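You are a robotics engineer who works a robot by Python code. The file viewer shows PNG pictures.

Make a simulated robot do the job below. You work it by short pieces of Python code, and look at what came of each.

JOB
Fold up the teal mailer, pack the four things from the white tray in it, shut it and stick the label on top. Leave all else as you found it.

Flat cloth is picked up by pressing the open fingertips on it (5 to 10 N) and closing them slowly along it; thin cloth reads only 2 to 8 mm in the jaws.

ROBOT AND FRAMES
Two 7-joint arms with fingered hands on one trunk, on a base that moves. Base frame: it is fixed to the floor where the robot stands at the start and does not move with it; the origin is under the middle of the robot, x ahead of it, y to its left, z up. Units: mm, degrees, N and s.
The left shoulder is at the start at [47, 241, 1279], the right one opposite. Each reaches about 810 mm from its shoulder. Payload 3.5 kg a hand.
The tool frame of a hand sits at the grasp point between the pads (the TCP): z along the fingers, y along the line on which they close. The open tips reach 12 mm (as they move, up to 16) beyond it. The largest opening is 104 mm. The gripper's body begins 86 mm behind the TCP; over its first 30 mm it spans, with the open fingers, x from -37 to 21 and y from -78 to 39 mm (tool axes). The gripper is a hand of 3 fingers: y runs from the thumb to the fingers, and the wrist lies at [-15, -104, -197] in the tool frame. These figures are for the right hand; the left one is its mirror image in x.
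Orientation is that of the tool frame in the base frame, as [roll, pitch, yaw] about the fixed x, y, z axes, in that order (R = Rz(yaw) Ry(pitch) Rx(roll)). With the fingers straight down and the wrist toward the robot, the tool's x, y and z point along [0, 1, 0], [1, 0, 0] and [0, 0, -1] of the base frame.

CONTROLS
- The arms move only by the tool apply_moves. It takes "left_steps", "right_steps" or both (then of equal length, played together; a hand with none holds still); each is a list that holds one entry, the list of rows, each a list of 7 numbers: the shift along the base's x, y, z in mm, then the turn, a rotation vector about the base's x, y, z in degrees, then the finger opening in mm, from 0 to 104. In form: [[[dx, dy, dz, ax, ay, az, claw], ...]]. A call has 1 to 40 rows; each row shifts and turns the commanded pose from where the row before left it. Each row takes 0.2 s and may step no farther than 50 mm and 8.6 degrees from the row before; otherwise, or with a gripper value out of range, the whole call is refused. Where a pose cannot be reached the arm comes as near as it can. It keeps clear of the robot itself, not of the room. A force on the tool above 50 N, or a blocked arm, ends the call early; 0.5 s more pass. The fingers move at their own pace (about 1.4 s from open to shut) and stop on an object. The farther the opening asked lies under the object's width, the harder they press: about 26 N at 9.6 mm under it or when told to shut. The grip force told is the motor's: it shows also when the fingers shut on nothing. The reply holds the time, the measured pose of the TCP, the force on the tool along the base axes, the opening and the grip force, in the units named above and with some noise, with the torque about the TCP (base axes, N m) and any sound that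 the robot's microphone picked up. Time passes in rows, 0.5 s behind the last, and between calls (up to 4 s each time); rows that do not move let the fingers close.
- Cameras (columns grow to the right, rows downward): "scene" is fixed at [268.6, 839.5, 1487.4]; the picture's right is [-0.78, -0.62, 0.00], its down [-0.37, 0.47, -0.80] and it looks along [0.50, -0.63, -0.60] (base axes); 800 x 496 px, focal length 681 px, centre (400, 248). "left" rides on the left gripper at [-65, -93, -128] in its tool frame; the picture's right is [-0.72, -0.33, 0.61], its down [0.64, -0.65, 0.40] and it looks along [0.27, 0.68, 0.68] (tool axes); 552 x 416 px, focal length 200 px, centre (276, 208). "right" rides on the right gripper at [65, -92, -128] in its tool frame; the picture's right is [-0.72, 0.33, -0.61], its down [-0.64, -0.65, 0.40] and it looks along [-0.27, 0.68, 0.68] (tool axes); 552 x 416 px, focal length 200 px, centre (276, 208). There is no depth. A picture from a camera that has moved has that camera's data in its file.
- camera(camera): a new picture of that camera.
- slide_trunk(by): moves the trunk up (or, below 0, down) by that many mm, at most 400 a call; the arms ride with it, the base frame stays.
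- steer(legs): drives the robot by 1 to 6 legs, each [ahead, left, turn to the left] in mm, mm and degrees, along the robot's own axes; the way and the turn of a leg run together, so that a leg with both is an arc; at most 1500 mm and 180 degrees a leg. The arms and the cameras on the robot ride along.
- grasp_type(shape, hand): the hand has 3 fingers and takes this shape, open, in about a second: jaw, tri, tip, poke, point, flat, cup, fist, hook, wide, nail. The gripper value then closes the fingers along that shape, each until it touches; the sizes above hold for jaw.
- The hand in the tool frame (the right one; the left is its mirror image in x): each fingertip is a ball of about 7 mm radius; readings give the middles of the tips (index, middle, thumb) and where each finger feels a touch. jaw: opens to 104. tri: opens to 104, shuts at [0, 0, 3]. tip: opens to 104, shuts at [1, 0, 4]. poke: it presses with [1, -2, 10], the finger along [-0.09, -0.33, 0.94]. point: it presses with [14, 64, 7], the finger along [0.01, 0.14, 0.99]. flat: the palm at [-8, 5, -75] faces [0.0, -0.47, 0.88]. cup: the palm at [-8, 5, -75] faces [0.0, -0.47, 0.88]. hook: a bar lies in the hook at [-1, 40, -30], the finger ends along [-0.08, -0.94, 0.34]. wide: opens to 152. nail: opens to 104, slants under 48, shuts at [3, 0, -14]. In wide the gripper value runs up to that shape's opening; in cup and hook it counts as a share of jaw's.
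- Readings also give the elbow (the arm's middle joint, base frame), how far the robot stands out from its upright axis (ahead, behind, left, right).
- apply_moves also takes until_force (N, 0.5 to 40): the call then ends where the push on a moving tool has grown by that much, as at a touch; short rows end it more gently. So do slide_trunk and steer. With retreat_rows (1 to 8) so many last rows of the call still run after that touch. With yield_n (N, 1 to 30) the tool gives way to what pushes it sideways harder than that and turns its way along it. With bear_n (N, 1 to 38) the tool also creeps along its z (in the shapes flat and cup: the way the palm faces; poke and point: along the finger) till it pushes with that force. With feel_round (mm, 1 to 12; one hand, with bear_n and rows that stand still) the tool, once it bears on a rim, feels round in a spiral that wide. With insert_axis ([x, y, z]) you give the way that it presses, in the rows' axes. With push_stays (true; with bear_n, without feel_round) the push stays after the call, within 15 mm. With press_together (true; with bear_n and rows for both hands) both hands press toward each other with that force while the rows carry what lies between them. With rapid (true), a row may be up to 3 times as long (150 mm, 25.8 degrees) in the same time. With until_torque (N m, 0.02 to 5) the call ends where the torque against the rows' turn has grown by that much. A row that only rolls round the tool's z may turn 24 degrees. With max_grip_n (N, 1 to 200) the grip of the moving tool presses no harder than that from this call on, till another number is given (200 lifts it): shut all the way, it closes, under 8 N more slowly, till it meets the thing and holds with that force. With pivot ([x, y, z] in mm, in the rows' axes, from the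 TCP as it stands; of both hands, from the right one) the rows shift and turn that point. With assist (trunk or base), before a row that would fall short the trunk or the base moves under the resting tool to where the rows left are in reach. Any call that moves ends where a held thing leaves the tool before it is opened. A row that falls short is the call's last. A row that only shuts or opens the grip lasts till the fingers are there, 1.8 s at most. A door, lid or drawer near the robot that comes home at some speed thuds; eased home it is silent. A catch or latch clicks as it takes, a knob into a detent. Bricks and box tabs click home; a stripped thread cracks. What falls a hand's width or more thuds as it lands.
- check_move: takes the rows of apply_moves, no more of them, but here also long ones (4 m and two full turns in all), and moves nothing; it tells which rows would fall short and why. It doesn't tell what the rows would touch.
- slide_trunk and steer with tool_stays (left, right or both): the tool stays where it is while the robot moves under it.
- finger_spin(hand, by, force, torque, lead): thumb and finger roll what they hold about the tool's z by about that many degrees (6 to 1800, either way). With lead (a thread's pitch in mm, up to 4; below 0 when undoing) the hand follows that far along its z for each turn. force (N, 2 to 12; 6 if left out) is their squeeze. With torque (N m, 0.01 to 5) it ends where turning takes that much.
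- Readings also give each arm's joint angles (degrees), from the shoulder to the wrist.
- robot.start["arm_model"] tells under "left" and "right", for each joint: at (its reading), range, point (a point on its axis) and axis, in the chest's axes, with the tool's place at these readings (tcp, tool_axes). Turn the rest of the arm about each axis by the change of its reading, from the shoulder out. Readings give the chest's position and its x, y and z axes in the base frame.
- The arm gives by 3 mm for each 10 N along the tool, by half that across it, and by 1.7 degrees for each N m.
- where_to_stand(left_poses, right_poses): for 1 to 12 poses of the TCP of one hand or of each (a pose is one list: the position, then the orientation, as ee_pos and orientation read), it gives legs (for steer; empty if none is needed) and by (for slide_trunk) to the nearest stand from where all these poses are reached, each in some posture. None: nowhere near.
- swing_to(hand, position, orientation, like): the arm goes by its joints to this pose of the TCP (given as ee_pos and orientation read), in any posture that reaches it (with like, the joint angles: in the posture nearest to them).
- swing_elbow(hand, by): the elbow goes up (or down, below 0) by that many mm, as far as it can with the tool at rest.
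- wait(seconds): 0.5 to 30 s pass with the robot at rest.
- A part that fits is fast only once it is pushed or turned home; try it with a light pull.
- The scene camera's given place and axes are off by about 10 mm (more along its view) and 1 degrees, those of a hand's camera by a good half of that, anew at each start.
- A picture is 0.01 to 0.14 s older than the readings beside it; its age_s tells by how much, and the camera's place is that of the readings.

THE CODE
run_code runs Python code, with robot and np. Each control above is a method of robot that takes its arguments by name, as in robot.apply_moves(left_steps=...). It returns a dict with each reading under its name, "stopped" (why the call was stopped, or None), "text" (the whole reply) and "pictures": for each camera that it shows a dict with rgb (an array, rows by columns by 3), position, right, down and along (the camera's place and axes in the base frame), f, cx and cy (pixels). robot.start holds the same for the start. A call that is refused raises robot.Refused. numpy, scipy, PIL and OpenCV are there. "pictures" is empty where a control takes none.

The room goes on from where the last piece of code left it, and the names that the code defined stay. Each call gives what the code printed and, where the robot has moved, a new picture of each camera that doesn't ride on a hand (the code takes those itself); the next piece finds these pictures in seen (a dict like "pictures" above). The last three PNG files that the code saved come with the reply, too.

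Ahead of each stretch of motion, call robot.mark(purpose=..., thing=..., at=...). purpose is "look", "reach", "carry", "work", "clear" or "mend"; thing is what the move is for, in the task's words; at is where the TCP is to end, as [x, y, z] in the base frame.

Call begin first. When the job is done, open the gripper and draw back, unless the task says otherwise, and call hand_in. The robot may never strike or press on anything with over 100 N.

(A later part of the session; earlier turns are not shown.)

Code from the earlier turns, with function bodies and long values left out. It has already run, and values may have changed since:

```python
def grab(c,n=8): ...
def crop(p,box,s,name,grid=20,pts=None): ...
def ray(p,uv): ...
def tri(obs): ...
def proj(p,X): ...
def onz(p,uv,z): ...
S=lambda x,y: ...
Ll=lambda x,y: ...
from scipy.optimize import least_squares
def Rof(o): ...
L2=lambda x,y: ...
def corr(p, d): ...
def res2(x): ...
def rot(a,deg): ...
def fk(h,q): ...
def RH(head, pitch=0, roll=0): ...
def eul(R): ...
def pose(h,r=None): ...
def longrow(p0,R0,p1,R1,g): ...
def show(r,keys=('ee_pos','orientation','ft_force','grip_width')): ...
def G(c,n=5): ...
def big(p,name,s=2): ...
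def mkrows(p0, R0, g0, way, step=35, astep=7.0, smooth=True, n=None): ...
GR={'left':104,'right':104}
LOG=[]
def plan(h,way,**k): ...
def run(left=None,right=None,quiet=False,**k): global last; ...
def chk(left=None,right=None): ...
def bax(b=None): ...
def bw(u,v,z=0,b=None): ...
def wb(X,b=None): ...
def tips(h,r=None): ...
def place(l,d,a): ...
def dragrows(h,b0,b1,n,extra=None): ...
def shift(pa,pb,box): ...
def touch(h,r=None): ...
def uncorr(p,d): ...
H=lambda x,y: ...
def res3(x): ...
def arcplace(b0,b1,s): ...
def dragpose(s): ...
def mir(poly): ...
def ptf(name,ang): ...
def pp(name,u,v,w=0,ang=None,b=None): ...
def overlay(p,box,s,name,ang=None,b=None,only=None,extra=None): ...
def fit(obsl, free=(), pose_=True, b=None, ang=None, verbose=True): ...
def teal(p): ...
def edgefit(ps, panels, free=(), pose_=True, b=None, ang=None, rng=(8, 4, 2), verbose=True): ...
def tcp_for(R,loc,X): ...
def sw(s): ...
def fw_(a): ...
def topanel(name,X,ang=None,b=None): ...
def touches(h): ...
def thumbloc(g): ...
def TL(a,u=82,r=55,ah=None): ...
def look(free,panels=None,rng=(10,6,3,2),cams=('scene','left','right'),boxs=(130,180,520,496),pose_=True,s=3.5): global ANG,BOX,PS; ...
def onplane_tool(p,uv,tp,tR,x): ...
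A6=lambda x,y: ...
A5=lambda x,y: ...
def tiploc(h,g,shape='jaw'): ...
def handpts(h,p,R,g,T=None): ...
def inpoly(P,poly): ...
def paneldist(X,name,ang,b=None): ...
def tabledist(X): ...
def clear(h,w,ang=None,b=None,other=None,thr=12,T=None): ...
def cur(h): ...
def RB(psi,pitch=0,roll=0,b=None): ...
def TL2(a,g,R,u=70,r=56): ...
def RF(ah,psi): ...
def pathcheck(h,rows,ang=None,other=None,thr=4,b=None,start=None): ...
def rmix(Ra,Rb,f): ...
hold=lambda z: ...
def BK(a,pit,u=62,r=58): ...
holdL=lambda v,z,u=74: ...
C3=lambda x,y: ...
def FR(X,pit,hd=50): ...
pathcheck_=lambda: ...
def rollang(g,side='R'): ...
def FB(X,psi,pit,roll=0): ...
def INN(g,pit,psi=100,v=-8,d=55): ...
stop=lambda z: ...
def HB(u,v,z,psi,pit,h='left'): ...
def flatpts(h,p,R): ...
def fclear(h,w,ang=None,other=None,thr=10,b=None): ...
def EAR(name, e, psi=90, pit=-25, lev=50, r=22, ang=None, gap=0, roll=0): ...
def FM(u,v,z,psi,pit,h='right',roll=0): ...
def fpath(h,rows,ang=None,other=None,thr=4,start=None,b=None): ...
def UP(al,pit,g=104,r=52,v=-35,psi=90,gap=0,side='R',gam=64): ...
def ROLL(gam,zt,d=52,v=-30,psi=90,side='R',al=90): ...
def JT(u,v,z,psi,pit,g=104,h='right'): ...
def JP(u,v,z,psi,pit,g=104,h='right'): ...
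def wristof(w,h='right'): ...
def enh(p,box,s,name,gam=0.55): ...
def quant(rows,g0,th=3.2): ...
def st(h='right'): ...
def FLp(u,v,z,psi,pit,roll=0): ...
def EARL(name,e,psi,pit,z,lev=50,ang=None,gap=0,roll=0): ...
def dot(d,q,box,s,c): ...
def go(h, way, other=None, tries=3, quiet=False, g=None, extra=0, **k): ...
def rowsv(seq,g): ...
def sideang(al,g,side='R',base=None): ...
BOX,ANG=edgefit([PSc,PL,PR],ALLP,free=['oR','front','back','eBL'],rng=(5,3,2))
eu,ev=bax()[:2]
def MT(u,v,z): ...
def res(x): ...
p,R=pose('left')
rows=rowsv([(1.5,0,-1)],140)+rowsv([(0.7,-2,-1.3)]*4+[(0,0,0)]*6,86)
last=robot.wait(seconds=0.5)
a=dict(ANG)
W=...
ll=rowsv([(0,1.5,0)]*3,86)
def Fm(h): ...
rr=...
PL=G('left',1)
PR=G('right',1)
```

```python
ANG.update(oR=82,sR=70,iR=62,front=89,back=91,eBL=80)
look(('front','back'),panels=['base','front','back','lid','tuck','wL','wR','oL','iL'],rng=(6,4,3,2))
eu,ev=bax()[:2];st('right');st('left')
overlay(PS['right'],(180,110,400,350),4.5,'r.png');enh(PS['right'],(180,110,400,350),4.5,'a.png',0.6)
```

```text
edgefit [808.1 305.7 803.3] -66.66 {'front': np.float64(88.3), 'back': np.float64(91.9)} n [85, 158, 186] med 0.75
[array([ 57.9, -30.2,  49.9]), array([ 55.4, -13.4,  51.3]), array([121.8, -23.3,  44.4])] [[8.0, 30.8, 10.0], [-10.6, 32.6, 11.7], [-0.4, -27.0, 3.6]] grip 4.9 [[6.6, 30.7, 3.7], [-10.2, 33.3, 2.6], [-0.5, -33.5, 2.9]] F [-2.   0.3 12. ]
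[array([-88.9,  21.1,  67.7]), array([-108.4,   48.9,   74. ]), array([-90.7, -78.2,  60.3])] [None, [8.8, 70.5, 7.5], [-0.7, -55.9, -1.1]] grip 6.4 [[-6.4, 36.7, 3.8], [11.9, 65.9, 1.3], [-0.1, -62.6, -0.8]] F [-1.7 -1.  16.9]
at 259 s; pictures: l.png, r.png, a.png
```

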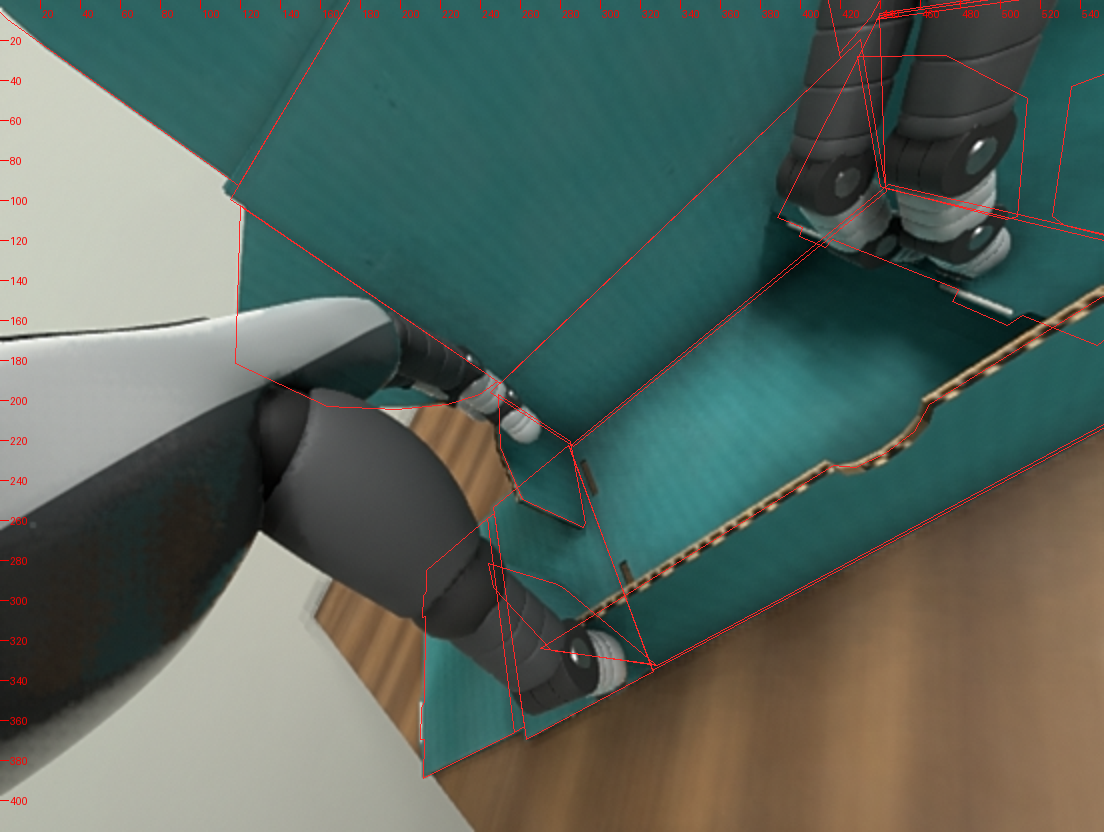

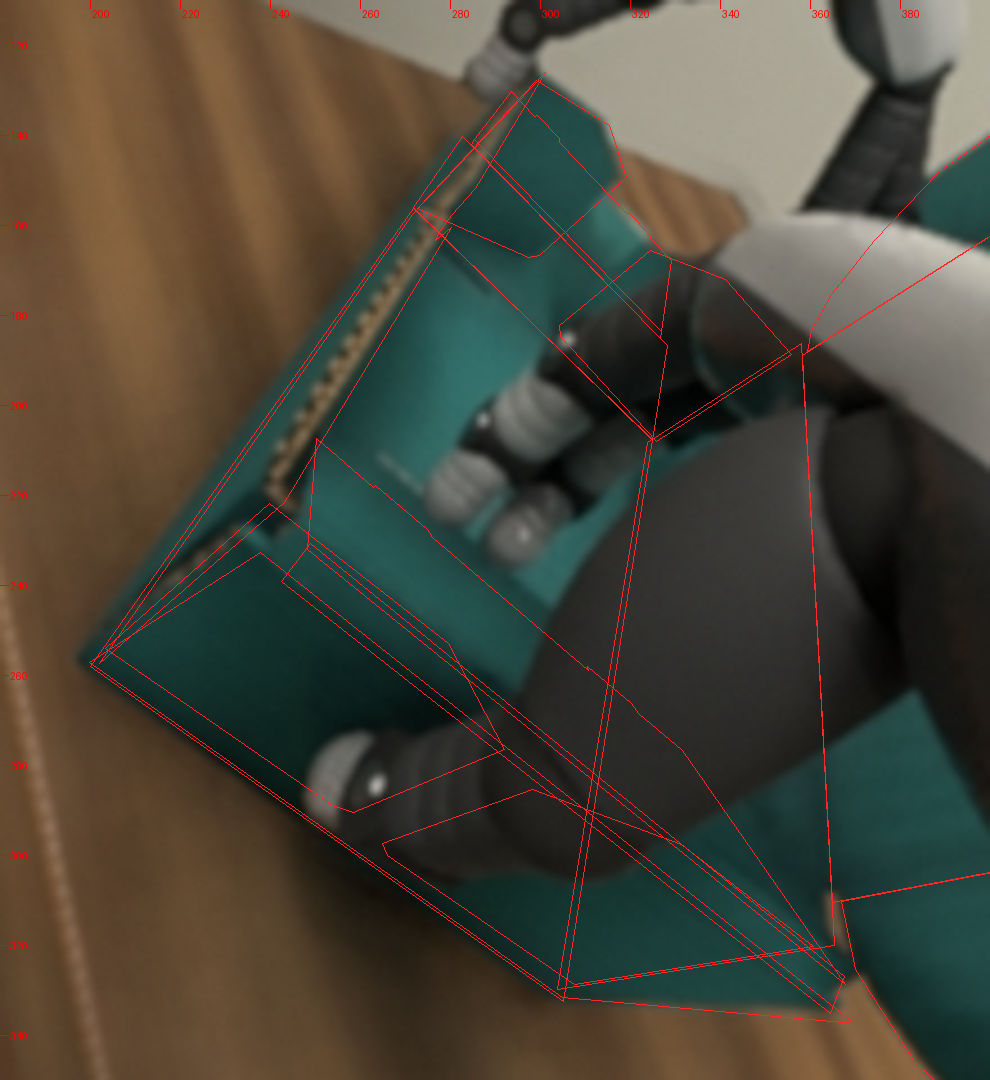

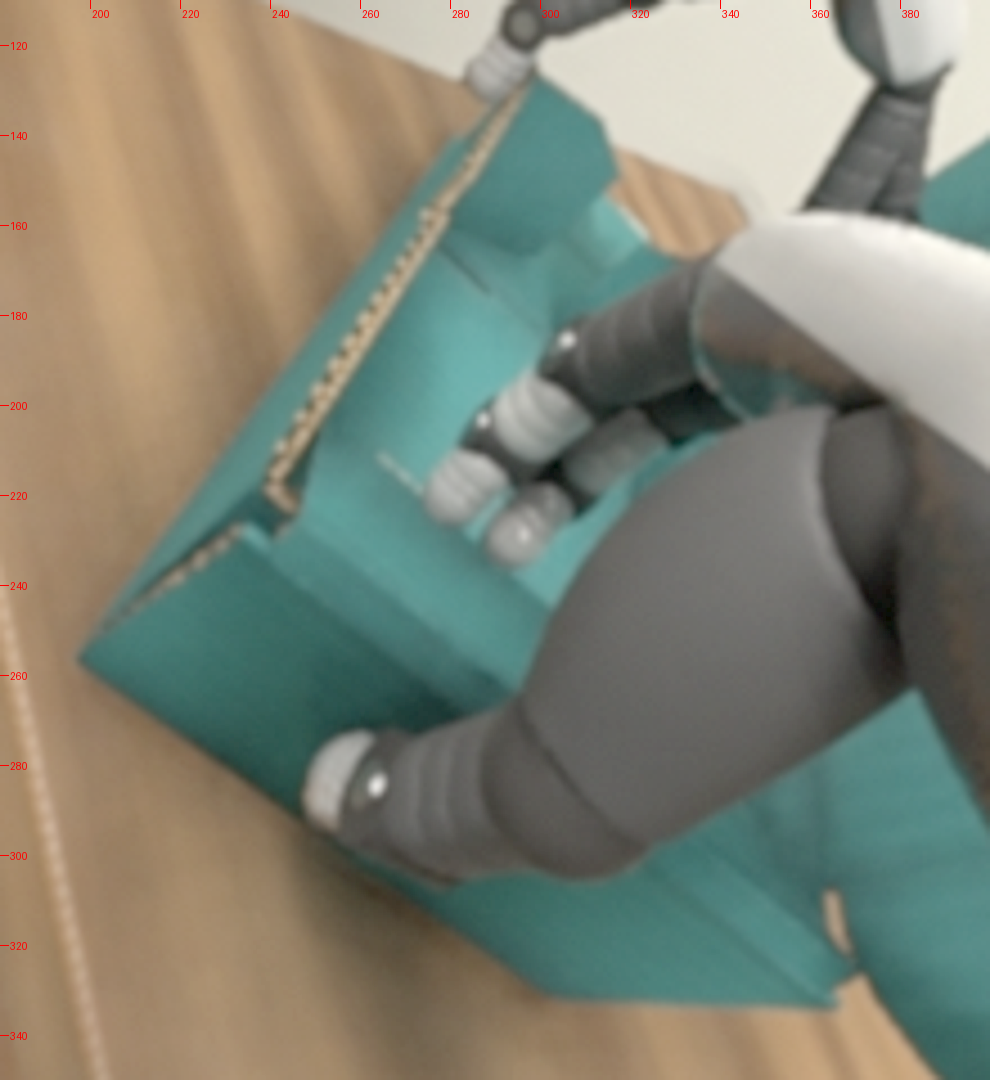

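```python
Rr=PS['right']
obs=[('oR',(107.5,-67.5),-2.5,(197.5,256.5)),('oR',(107.5,67.5),-2.5,(302,331.5)),('oR',(181.3,-67.5),-2.5,(233.5,227.5)),('oR',(181.3,67.5),-2.5,(365,333.5)),('iR',(258,-60.7),-2.5,(250,207)),('front',(105.3,-138.5),-2.5,(238.5,219)),('sR',(188,-62.5),-2.5,(246,224.5))]
def res(x):
    a=dict(ANG);a['oR']=x[0];a['sR']=x[1];a['iR']=x[2];a['front']=x[6]
    b={'c':BOX['c']+x[3]*eu+x[4]*ev+[0,0,x[7]],'a':BOX['a']+x[5]}
    return np.r_[np.concatenate([proj(Rr,pp(k,u,v,w,ang=a,b=b))-np.array(q) for k,(u,v),w,q in obs]),x[5]*.7,x[7]*.3,(x[1]-x[2])*0.03]
s=least_squares(res,[84,70,60,0,0,0,88,0]);print(s.x.round(1),s.fun.round(1))
a=dict(ANG);a['oR'],a['sR'],a['iR']=s.x[:3]
b={'c':BOX['c']+s.x[3]*eu+s.x[4]*ev,'a':BOX['a']+s.x[5]}
for X in tips('right'): print([ (k,topanel(k,X[None],a,b)[0].round(1)) for k in ('oR','iR')])
for k,u in (('oR',181.3),('sR',188),('iR',193),('iR',198),('iR',258)): print(k,u,wb(pp(k,u,0,0,ang=a)).round(1))
print(wb(pp('eFR',142,-134.8,0)),wb(pp('eFR',105.3,-134.8,0)),wb(pp('eBR',142,134.8,0)))
```

```text
[84.1 85.2 47.3 -2.1 -1.3 -0.6 89.8 -3. ] [-1.   0.  -0.9  0.4  1.1  1.4 -0.6  0.4 -1.8 -1.7  0.7 -0.9  1.4 -0.2 -0.4 -0.9  1.1]
[('oR', array([153.5, -28.3,  51. ])), ('iR', array([240.7, -28.3, -11.2]))]
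[('oR', array([154.7, -11.6,  53.7])), ('iR', array([242. , -11.6, -13.9]))]
[('oR', array([154.7, -20.7, -13.1])), ('iR', array([192.7, -20.7,  31.3]))]
oR 181.3 [113.8   0.   72.3]
sR 188 [108.2  -0.   72.2]
iR 193 [105.2   0.   69.4]
iR 198 [101.2  -0.   66.4]
iR 258 [53.1  0.  30.6]
[104.05       -32.29666639  67.59336305] [104.05       -68.98099753  66.52105318] [104.05        28.06679284  65.29273349]
at 259 s; pictures: none, as the robot has not moved
```

```python
A0=dict(ANG)
w,a,pit=ROLL(120,46,52,v=-23,al=91)
print(wb(w[0]).round(1),w[2],pit)
robot.mark(purpose='mend',thing='teal mailer (right outer wall home against the ears)',at=list(map(float,w[0])))
# commanded pose is W[2]; first raise the fingers about the thumb, then push in
wa=ROLL(120,46,52,v=-23.5,al=85)[0]
rr=mkrows(W[2][0],W[2][1],41.5,[wa,w],n=5)
for r in rr: r[6]=52.
run(right=rr+[[0]*6+[52.]]*2,quiet=True);print(last['stopped']);st('left');st('right')
PL=G('left',1);PR=G('right',1);enh(PR,(180,110,400,350),4.5,'a.png',0.6)
```

```text
[ 83.7 -23.   53.4] 51.5577597236702 10.860797381456525
None
[array([-89. ,  21.3,  67.8]), array([-107.9,   48.2,   74.4]), array([-91.8, -77. ,  60.5])] [None, [6.8, 69.8, 8.3], [0.2, -54.6, -1.3]] grip 5.7 [[-6.4, 36.7, 3.8], [11.3, 65.0, 0.9], [0.8, -61.5, -0.8]] F [-0.9  0.6 17. ]
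[array([ 58.7, -30.2,  53.6]), array([ 56.5, -13.3,  54. ]), array([119.9, -25.6,  42.1])] [[5.5, 24.3, 7.0], None, [1.7, -27.5, 3.1]] grip 3.0 [[6.1, 27.8, 3.4], [-10.8, 30.1, 3.4], [1.3, -34.5, 2.9]] F [ 5.4 -0.9  0. ]
at 261 s; pictures: scene, a.png
```

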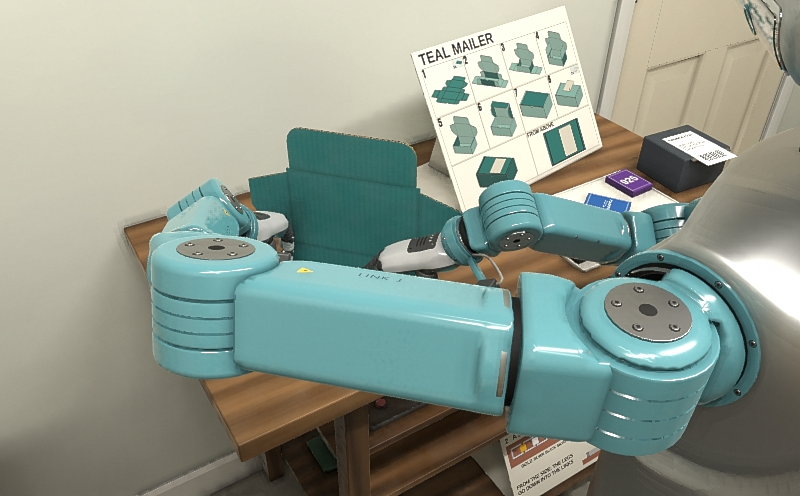

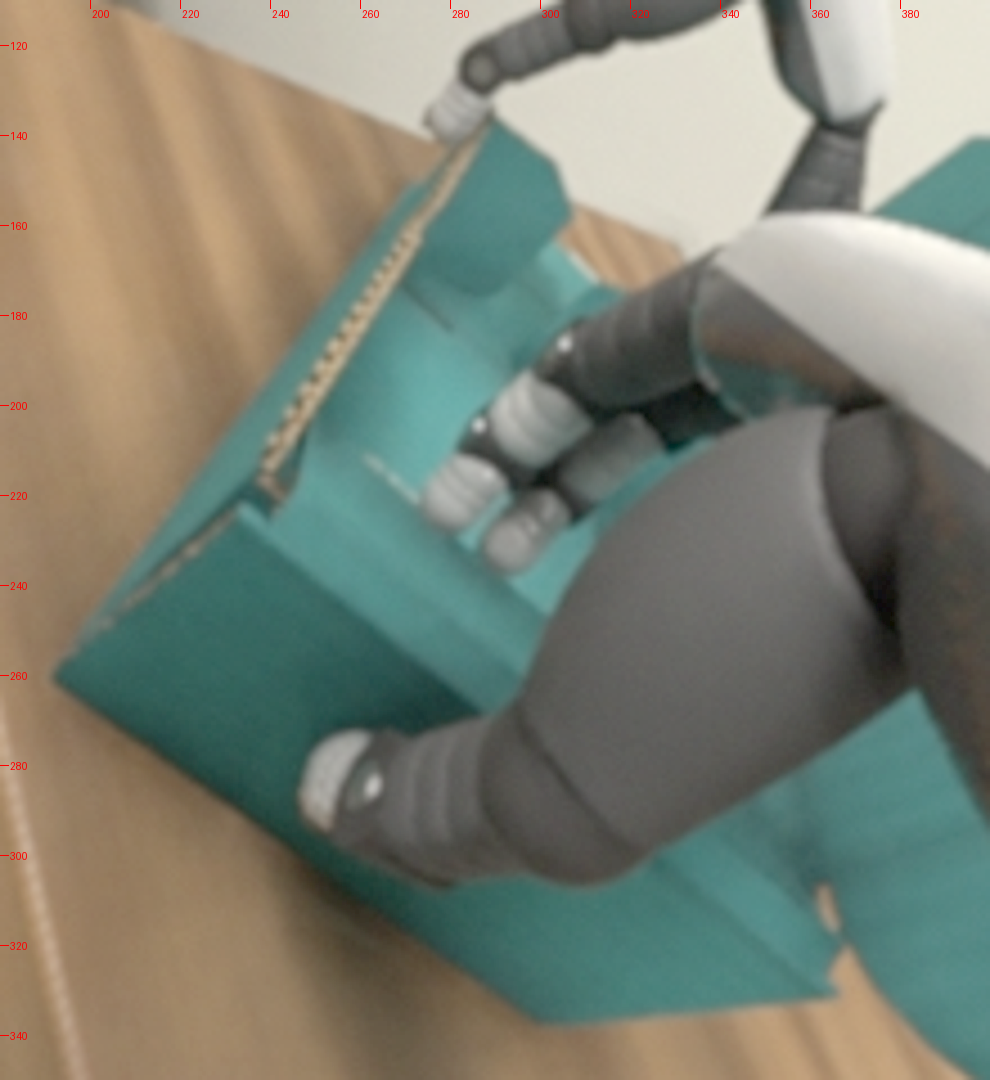

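```python
Rr=G('right',3)
enh(Rr,(180,190,290,280),10,'a.png',0.6);enh(Rr,(280,270,390,350),10,'l.png',0.6)
def fitR(obs,Rr,x0=(84,70,60)):
    def res(x):
        a=dict(ANG);a['oR']=x[0];a['sR']=x[1];a['iR']=x[2];a['front']=x[6]
        b={'c':BOX['c']+x[3]*eu+x[4]*ev+[0,0,x[7]],'a':BOX['a']+x[5]}
        return np.r_[np.concatenate([proj(Rr,pp(k,u,v,w,ang=a,b=b))-np.array(q) for k,(u,v),w,q in obs]),x[5]*.7,x[7]*.3,(x[1]-x[2])*0.03]
    s=least_squares(res,list(x0)+[0,0,0,88,0]);print(s.x.round(1),s.fun.round(1));return s.x
x=fitR([('oR',(107.5,-67.5),-2.5,(191.5,260.5)),('oR',(107.5,67.5),-2.5,(300,337.5)),('oR',(181.3,-67.5),-2.5,(233,222.5)),('oR',(181.3,67.5),-2.5,(366,331)),('iR',(258,-60.7),-2.5,(248,205)),('front',(105.3,-138.5),-2.5,(236.5,216.5)),('sR',(188,-62.5),-2.5,(244,221))],Rr)
```

```text
[84.8 97.8 28.9 -1.4 -1.8 -0.8 90.  -1.3] [-1.1  0.  -0.5  0.6  0.8  1.5 -0.9  0.2 -1.5 -1.3  0.9 -1.   1.2 -0.4 -0.6 -0.4  2.1]
at 261 s; pictures: a.png, l.png
```

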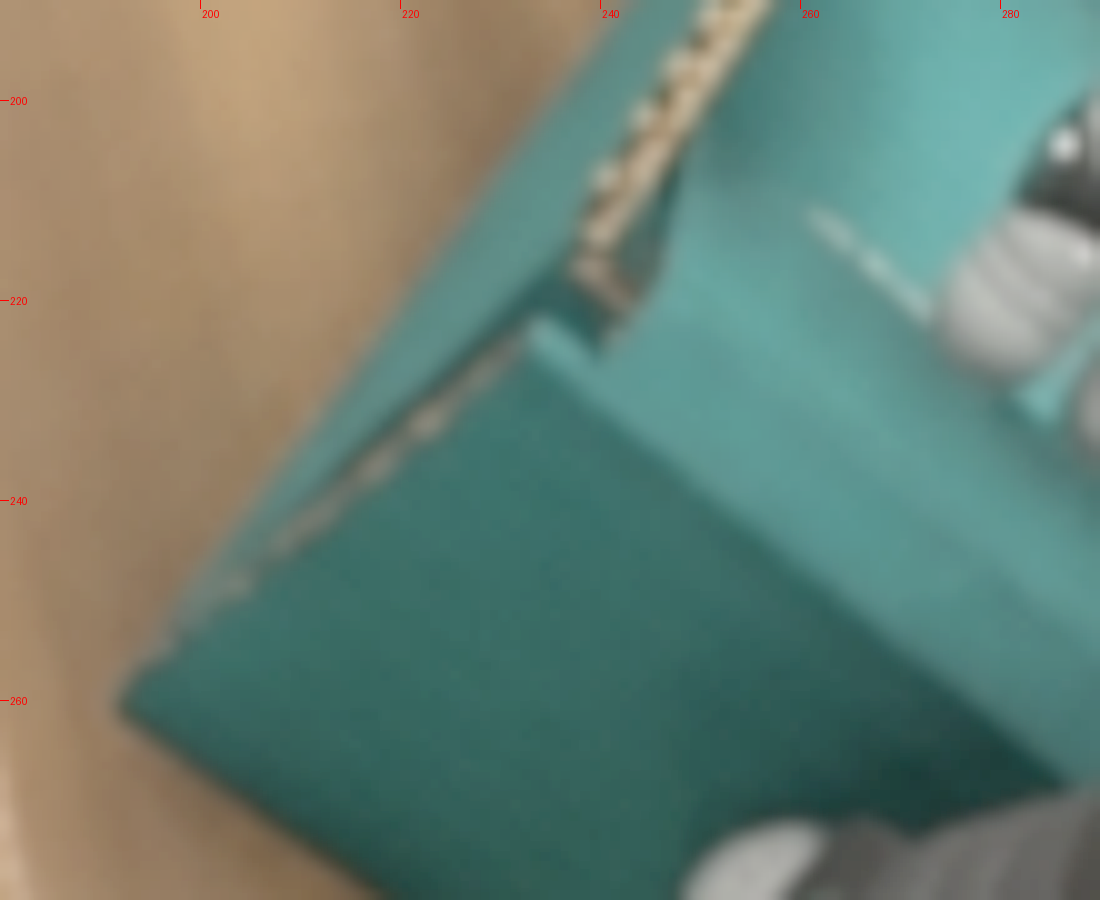

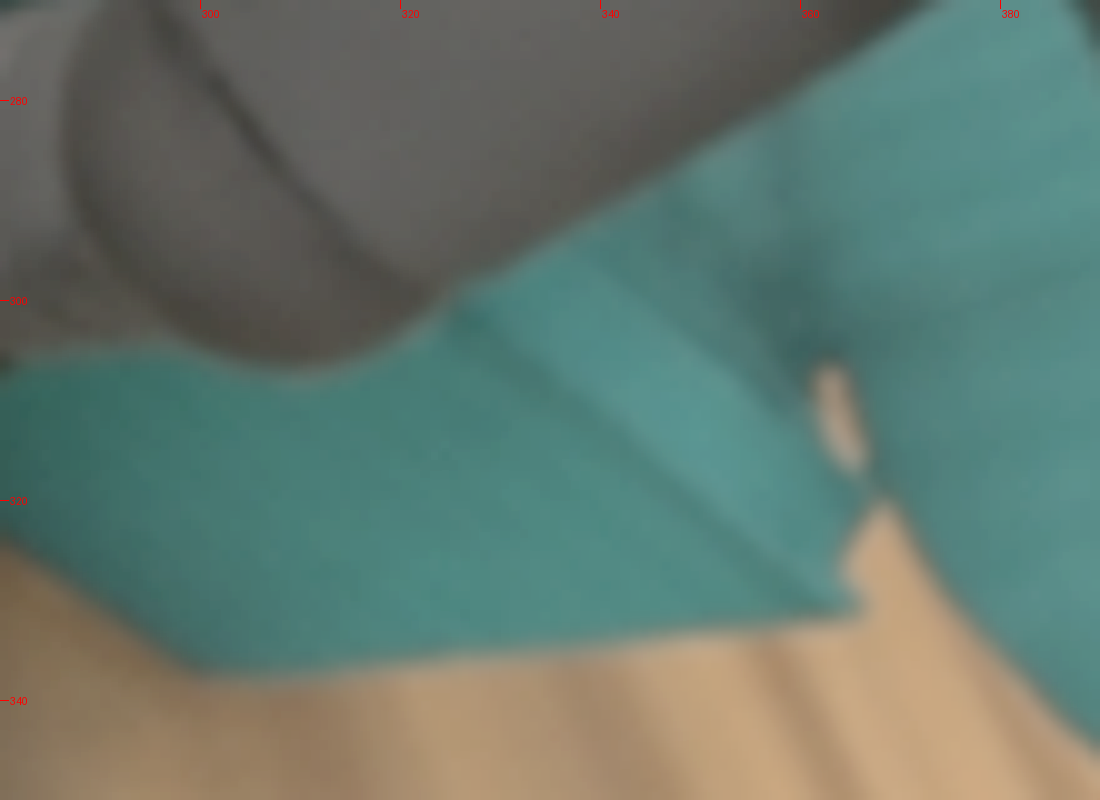

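```python
def ROLLP(gam,zt,d,push,v=-23,al=87):
    w,a,pit=ROLL(gam,zt,d,v=v,al=al);return (w[0]-push*eu,w[1],w[2])
wc=w   # commanded pose now
w1=ROLLP(133,43,53,5.5);w2=ROLLP(147,39,53,5.5)
for q in (wc,w1,w2): print(wb(q[0]).round(1),round(q[2],1),eul(q[1]))
robot.mark(purpose='work',thing='teal mailer (right inner wall down)',at=list(map(float,w2[0])))
rr=quant(mkrows(wc[0],wc[1],52,[w1,w2],n=6),52);rr[-1][6]=w2[2]
print(np.round(rr,1));print(robot.check_move(right_steps=[rr])['text'])
run(right=rr,quiet=True);print(last['stopped']);st('left');st('right')
PL=G('left',1);PR=G('right',1);enh(PR,(160,110,400,350),4.5,'a.png',0.6);enh(PL,(200,0,552,340),3,'l.png',0.8)
```

```text
[ 83.7 -23.   53.4] 51.6 [169.14, 0.0, 113.34]
[ 83.5 -23.   47.4] 46.1 [172.85, 0.0, 113.34]
[ 86.9 -23.   39.9] 37.8 [179.74, 0.0, 113.34]
[[ 0.2  0.1 -3.1 -0.7  1.6  0.  52. ]
 [ 0.   0.  -2.7 -0.7  1.6  0.  46.4]
 [-0.2 -0.1 -2.3 -0.7  1.6 -0.  46.4]
 [-0.6 -0.3 -2.1 -0.7  1.6  0.  42. ]
 [-1.  -0.4 -1.9 -0.7  1.6 -0.  42. ]
 [-1.3 -0.6 -1.5 -0.7  1.6  0.  37.8]]
every row is in reach
right fingertips at the last pose, as now bent (base frame): [[741.0, 309.0, 839.0], [750.0, 294.0, 839.0], [686.0, 280.0, 839.0]]
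None
[array([-88.8,  21.4,  67.8]), array([-107.7,   48.3,   74.4]), array([-91.5, -76.9,  60.5])] [None, [7.2, 70.1, 8.9], [-0.2, -54.7, -1.0]] grip 5.5 [[-6.4, 36.7, 3.8], [11.3, 65.0, 0.9], [0.8, -61.5, -0.8]] F [-2.4 -0.4 15.3]
[array([ 68.7, -29. ,  37.8]), array([ 66.1, -12.5,  37.8]), array([114.9, -23.4,  39.3])] [[6.2, 15.3, 5.7], None, [0.0, -19.5, 2.2]] grip 5.3 [[5.7, 20.8, 3.0], [-10.8, 23.4, 3.0], [0.0, -25.4, 1.3]] F [ 6.  -0.3  3.7]
at 263 s; pictures: scene, a.png, l.png
```

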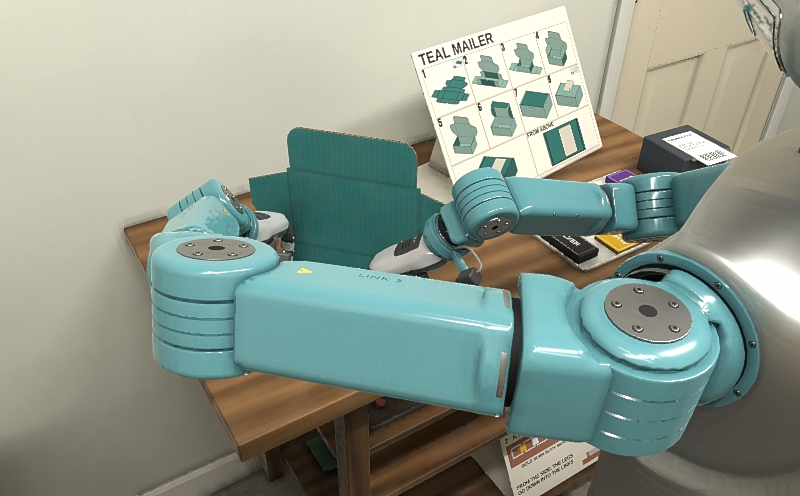

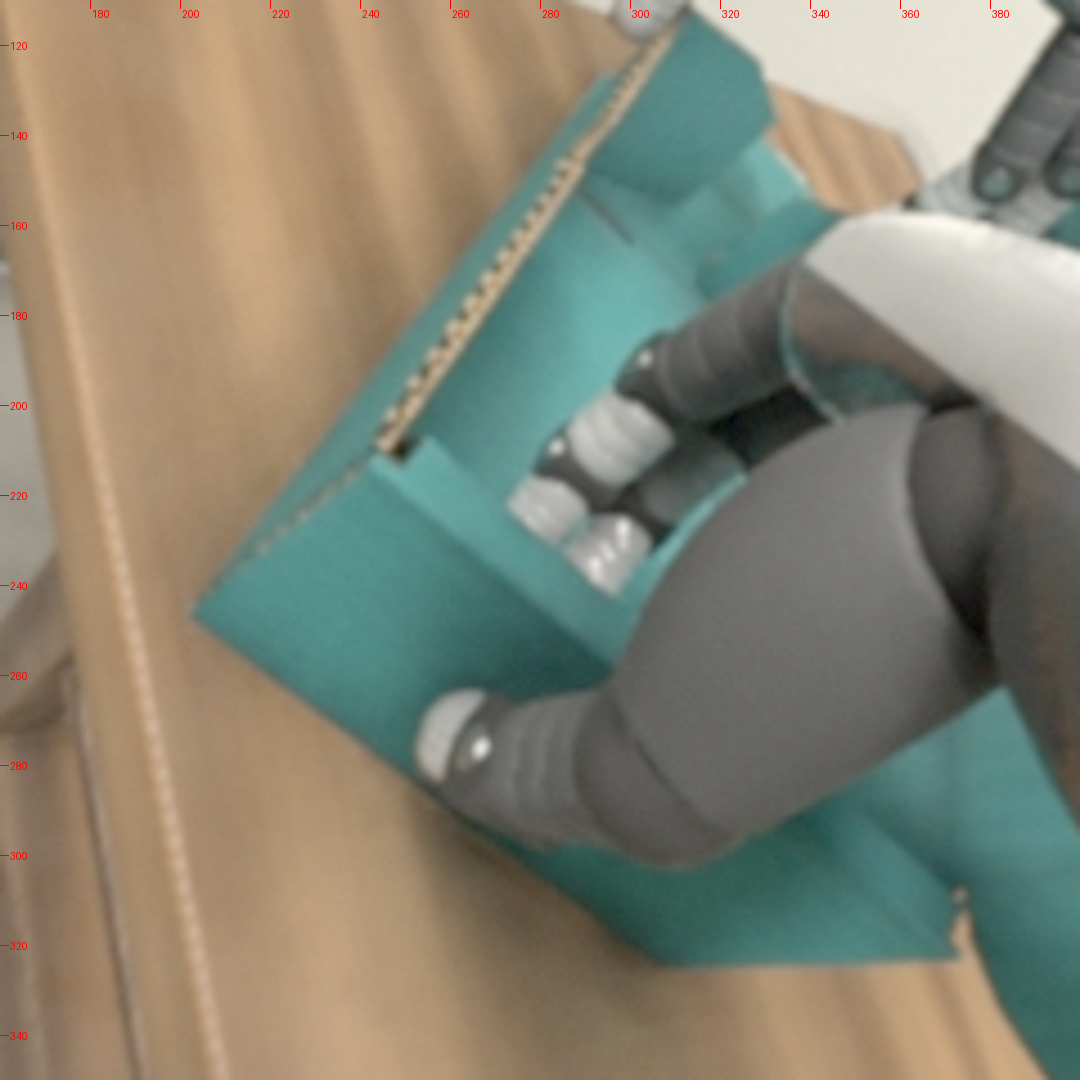

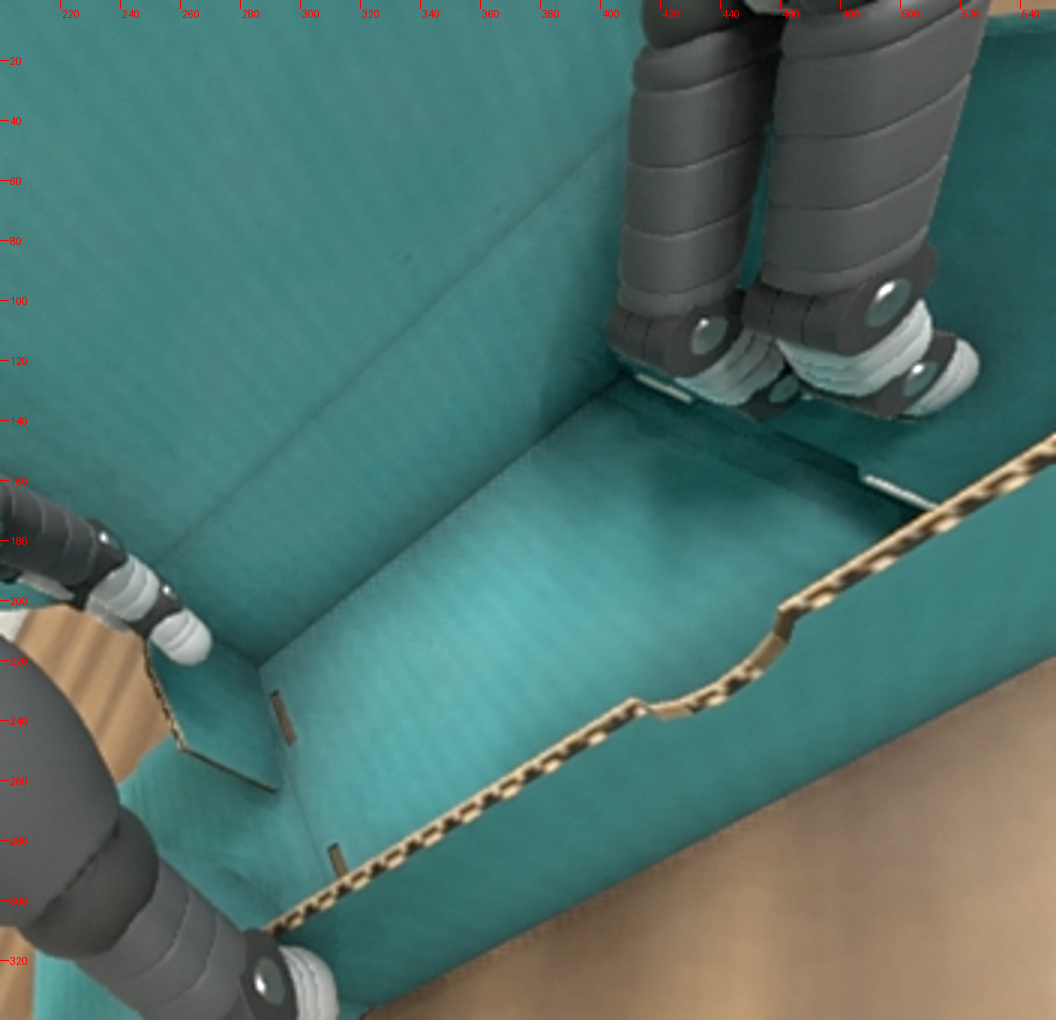

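```python
wc=w2
w3=ROLLP(160,32,51,3.5,al=90);w4=ROLLP(172,27,50,2.5,al=90);w5=ROLLP(179,25,49,1.5,al=90)
for q in (wc,w3,w4,w5): print(wb(q[0]).round(1),round(q[2],1),eul(q[1]))
robot.mark(purpose='work',thing='teal mailer (right inner wall down, tabs into slots)',at=list(map(float,w5[0])))
rr=quant(mkrows(wc[0],wc[1],wc[2],[w3,w4,w5],n=7),wc[2]);rr[-1][6]=8.
rr+=[[0]*6+[0.]]*3
print(np.round(rr,1));t=robot.check_move(right_steps=[rr])['text'];print(t)
if 'short' not in t:
    run(right=rr,quiet=True,max_grip_n=20);print(last['stopped']);st('left');st('right');print(last['text'])
PL=G('left',1);PR=G('right',1);enh(PR,(160,110,400,350),4.5,'a.png',0.6);enh(PL,(200,0,552,340),3,'l.png',0.8)
```

```text
[ 86.9 -23.   39.9] 37.8 [179.74, 0.0, 113.34]
[ 92.1 -23.   32.6] 27.2 [-178.03, 0.0, 113.34]
[ 98.2 -23.   28.2] 17.1 [-179.87, 0.0, 113.34]
[102.4 -23.   27. ] 11.1 [176.54, 0.0, 113.34]
[[-2.1 -0.9 -3.9 -0.4  1.  -0.  32.6]
 [-2.6 -1.1 -3.3 -0.4  1.   0.  27.4]
 [-3.6 -1.5 -3.1  0.4 -0.9 -0.  21.5]
 [-2.7 -1.2 -1.6  0.4 -1.  -0.  16.6]
 [-1.7 -0.7 -0.6  0.4 -1.   0.  16.6]
 [-1.2 -0.5 -0.4  0.4 -1.  -0.  12.9]
 [-0.5 -0.2 -0.1  0.4 -1.  -0.   8. ]
 [ 0.   0.   0.   0.   0.   0.   0. ]
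 [ 0.   0.   0.   0.   0.   0.   0. ]
 [ 0.   0.   0.   0.   0.   0.   0. ]]
every row is in reach
right fingertips at the last pose, as now bent (base frame): [[721.0, 300.0, 827.0], [728.0, 285.0, 828.0], [681.0, 276.0, 826.0]]
None
[array([-88.7,  21.4,  67.8]), array([-106.5,   50.3,   74.6]), array([-91.4, -76.9,  60.5])] [None, [6.8, 70.0, 8.0], [0.1, -54.4, -1.0]] grip 6.0 [[-6.4, 36.7, 3.8], [10.1, 67.0, 0.9], [0.8, -61.5, -0.8]] F [-1.8  0.3 16.6]
[array([ 95.7, -30.2,  28.1]), array([ 95.7, -14.1,  29.2]), array([115.5, -24.5,  29.3])] [[4.8, 4.5, 2.0], [-10.8, 4.2, 1.9], [-0.3, -4.6, 0.0]] grip 20.1 [[5.6, 9.2, 3.0], [-10.5, 9.2, 2.0], [-0.1, -10.5, 0.7]] F [ 2.8 -0.8  8.7]
time_s: 265.0
left_ee_pos: [887.6, 357.2, 870.5]
left_orientation: [173.0, -0.8, 26.0]
left_ft_force: [1.8, 0.4, 16.6]
left_mean force: [1.49, 0.31, 16.56]
left_ft_torque: [-1.01, -0.64, 0.06]
left_grip_width: 103.8
left_grip_force: 6.0
left_shape: wide
left_fingertips: [[-6.4, 36.7, 3.8], [10.1, 67.0, 0.9], [0.8, -61.5, -0.8]]
left_touch: [-, [6.8, 70.0, 8.0], [0.1, -54.4, -1.0]]
left_joint angles: [102.2, 44.8, -112.5, 74.0, -52.1, 32.3, 135.8]
left_elbow: [626.1, 626.9, 1143.0]
right_ee_pos: [701.9, 286.7, 833.9]
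right_orientation: [176.5, 0.2, 113.4]
right_ft_force: [-2.9, -0.4, 8.7]
right_mean force: [-3.28, -0.54, 8.49]
right_ft_torque: [0.0, 0.02, -0.01]
right_grip_width: 12.9
right_grip_force: 20.1
right_shape: jaw
right_fingertips: [[5.6, 9.2, 3.0], [-10.5, 9.2, 2.0], [-0.1, -10.5, 0.7]]
right_touch: [[4.8, 4.5, 2.0], [-10.8, 4.2, 1.9], [-0.3, -4.6, 0.0]]
right_joint angles: [59.1, 1.8, -70.1, 96.8, 21.2, -78.4, 42.7]
right_elbow: [481.3, -15.9, 953.9]
right joints allow a turn about the tool's z of: [60.0, -110.0]
trunk travel left (down, up): [-244.0, 510.0]
robot x, y, heading: [218.0, 272.3, -12.9]
stands out: [696.0, 240.0, 505.0, 303.0]
chest position: [280.7, 258.9, 1149.6]
chest axes: [[0.9601, -0.2183, -0.1748], [0.2218, 0.9751, 0.0005], [0.1703, -0.0393, 0.9846]]
at 265 s; pictures: scene, a.png, l.png
```

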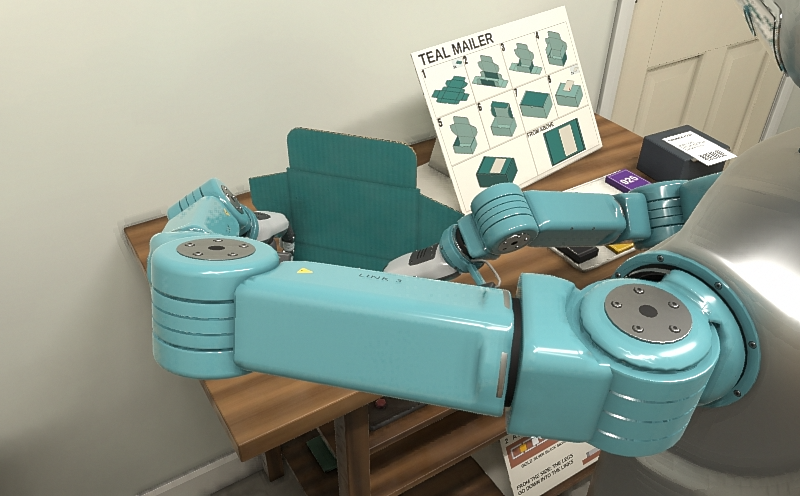

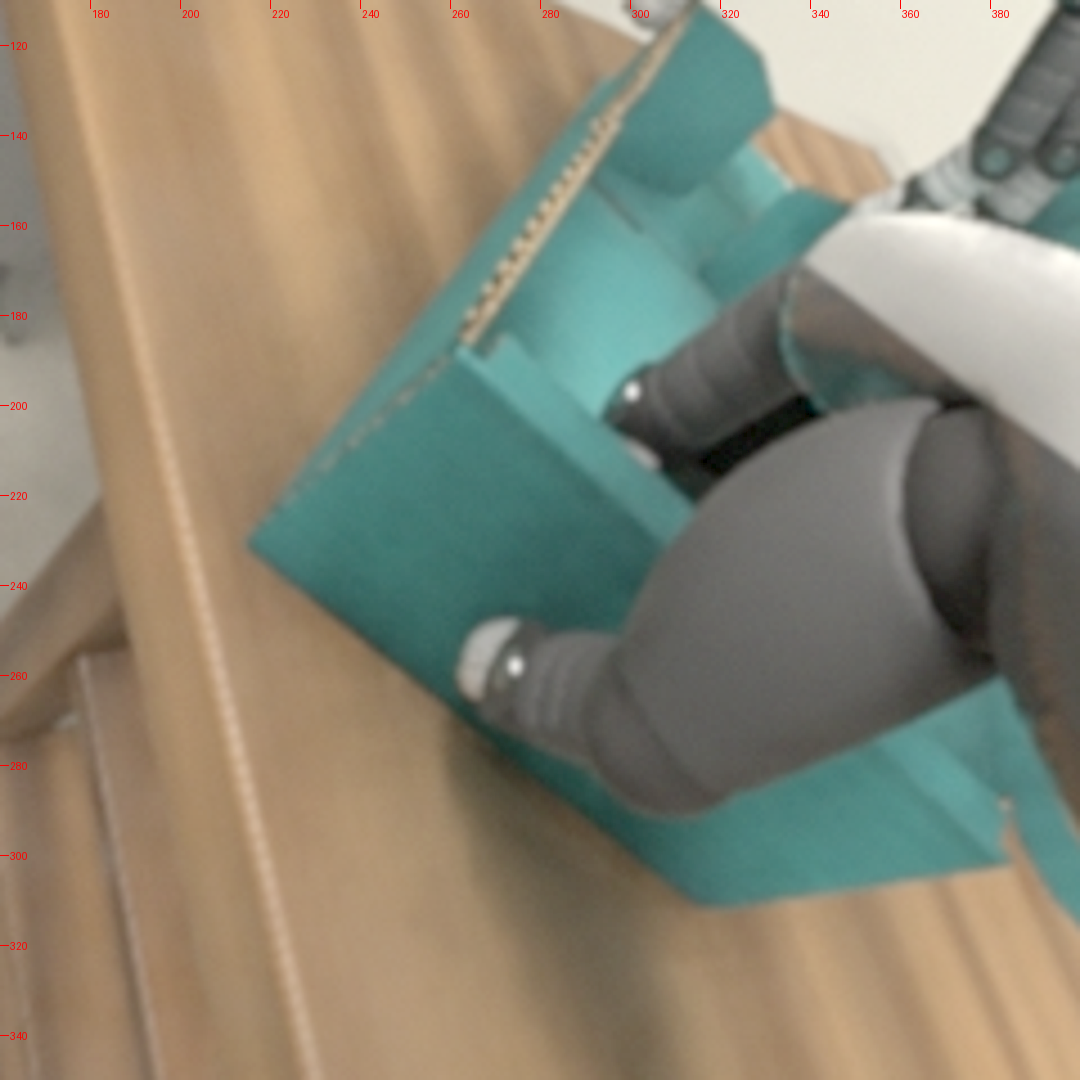

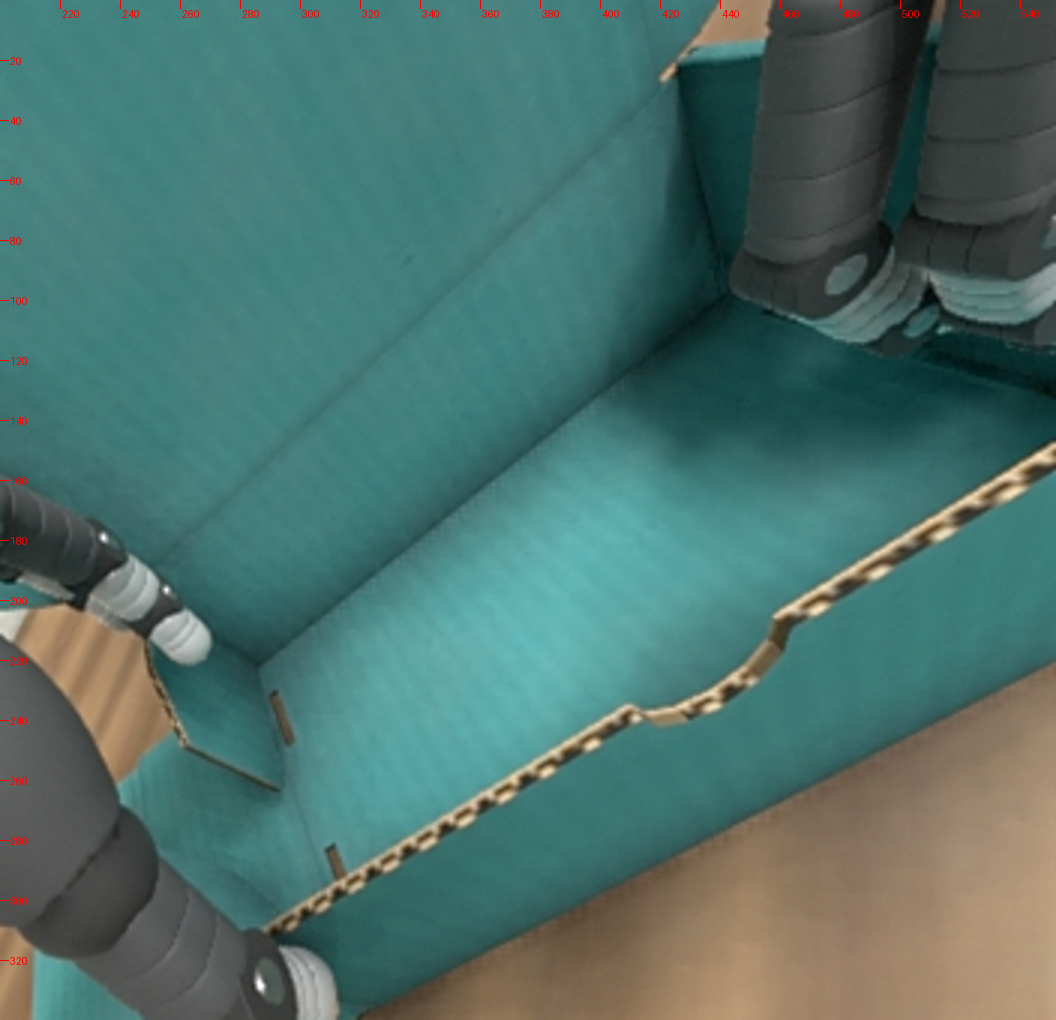

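```python
print([k for k in last.keys() if 'ound' in k],[ (i,l['text'][l['text'].find('ound')-3:][:80]) for i,l in enumerate(LOG) if 'ound' in l['text'] or 'lick' in l['text']])
PL=G('left',4);PR=G('right',3)
enh(PL,(400,0,552,160),7,'l.png',0.45)
ANG.update(oR=90,sR=90,iR=90,front=89,back=92)
overlay(PL,(400,0,552,160),7,'a.png')
overlay(PR,(200,160,400,330),5.5,'r.png')
```

```text
[] []
at 265 s; pictures: l.png, a.png, r.png
```

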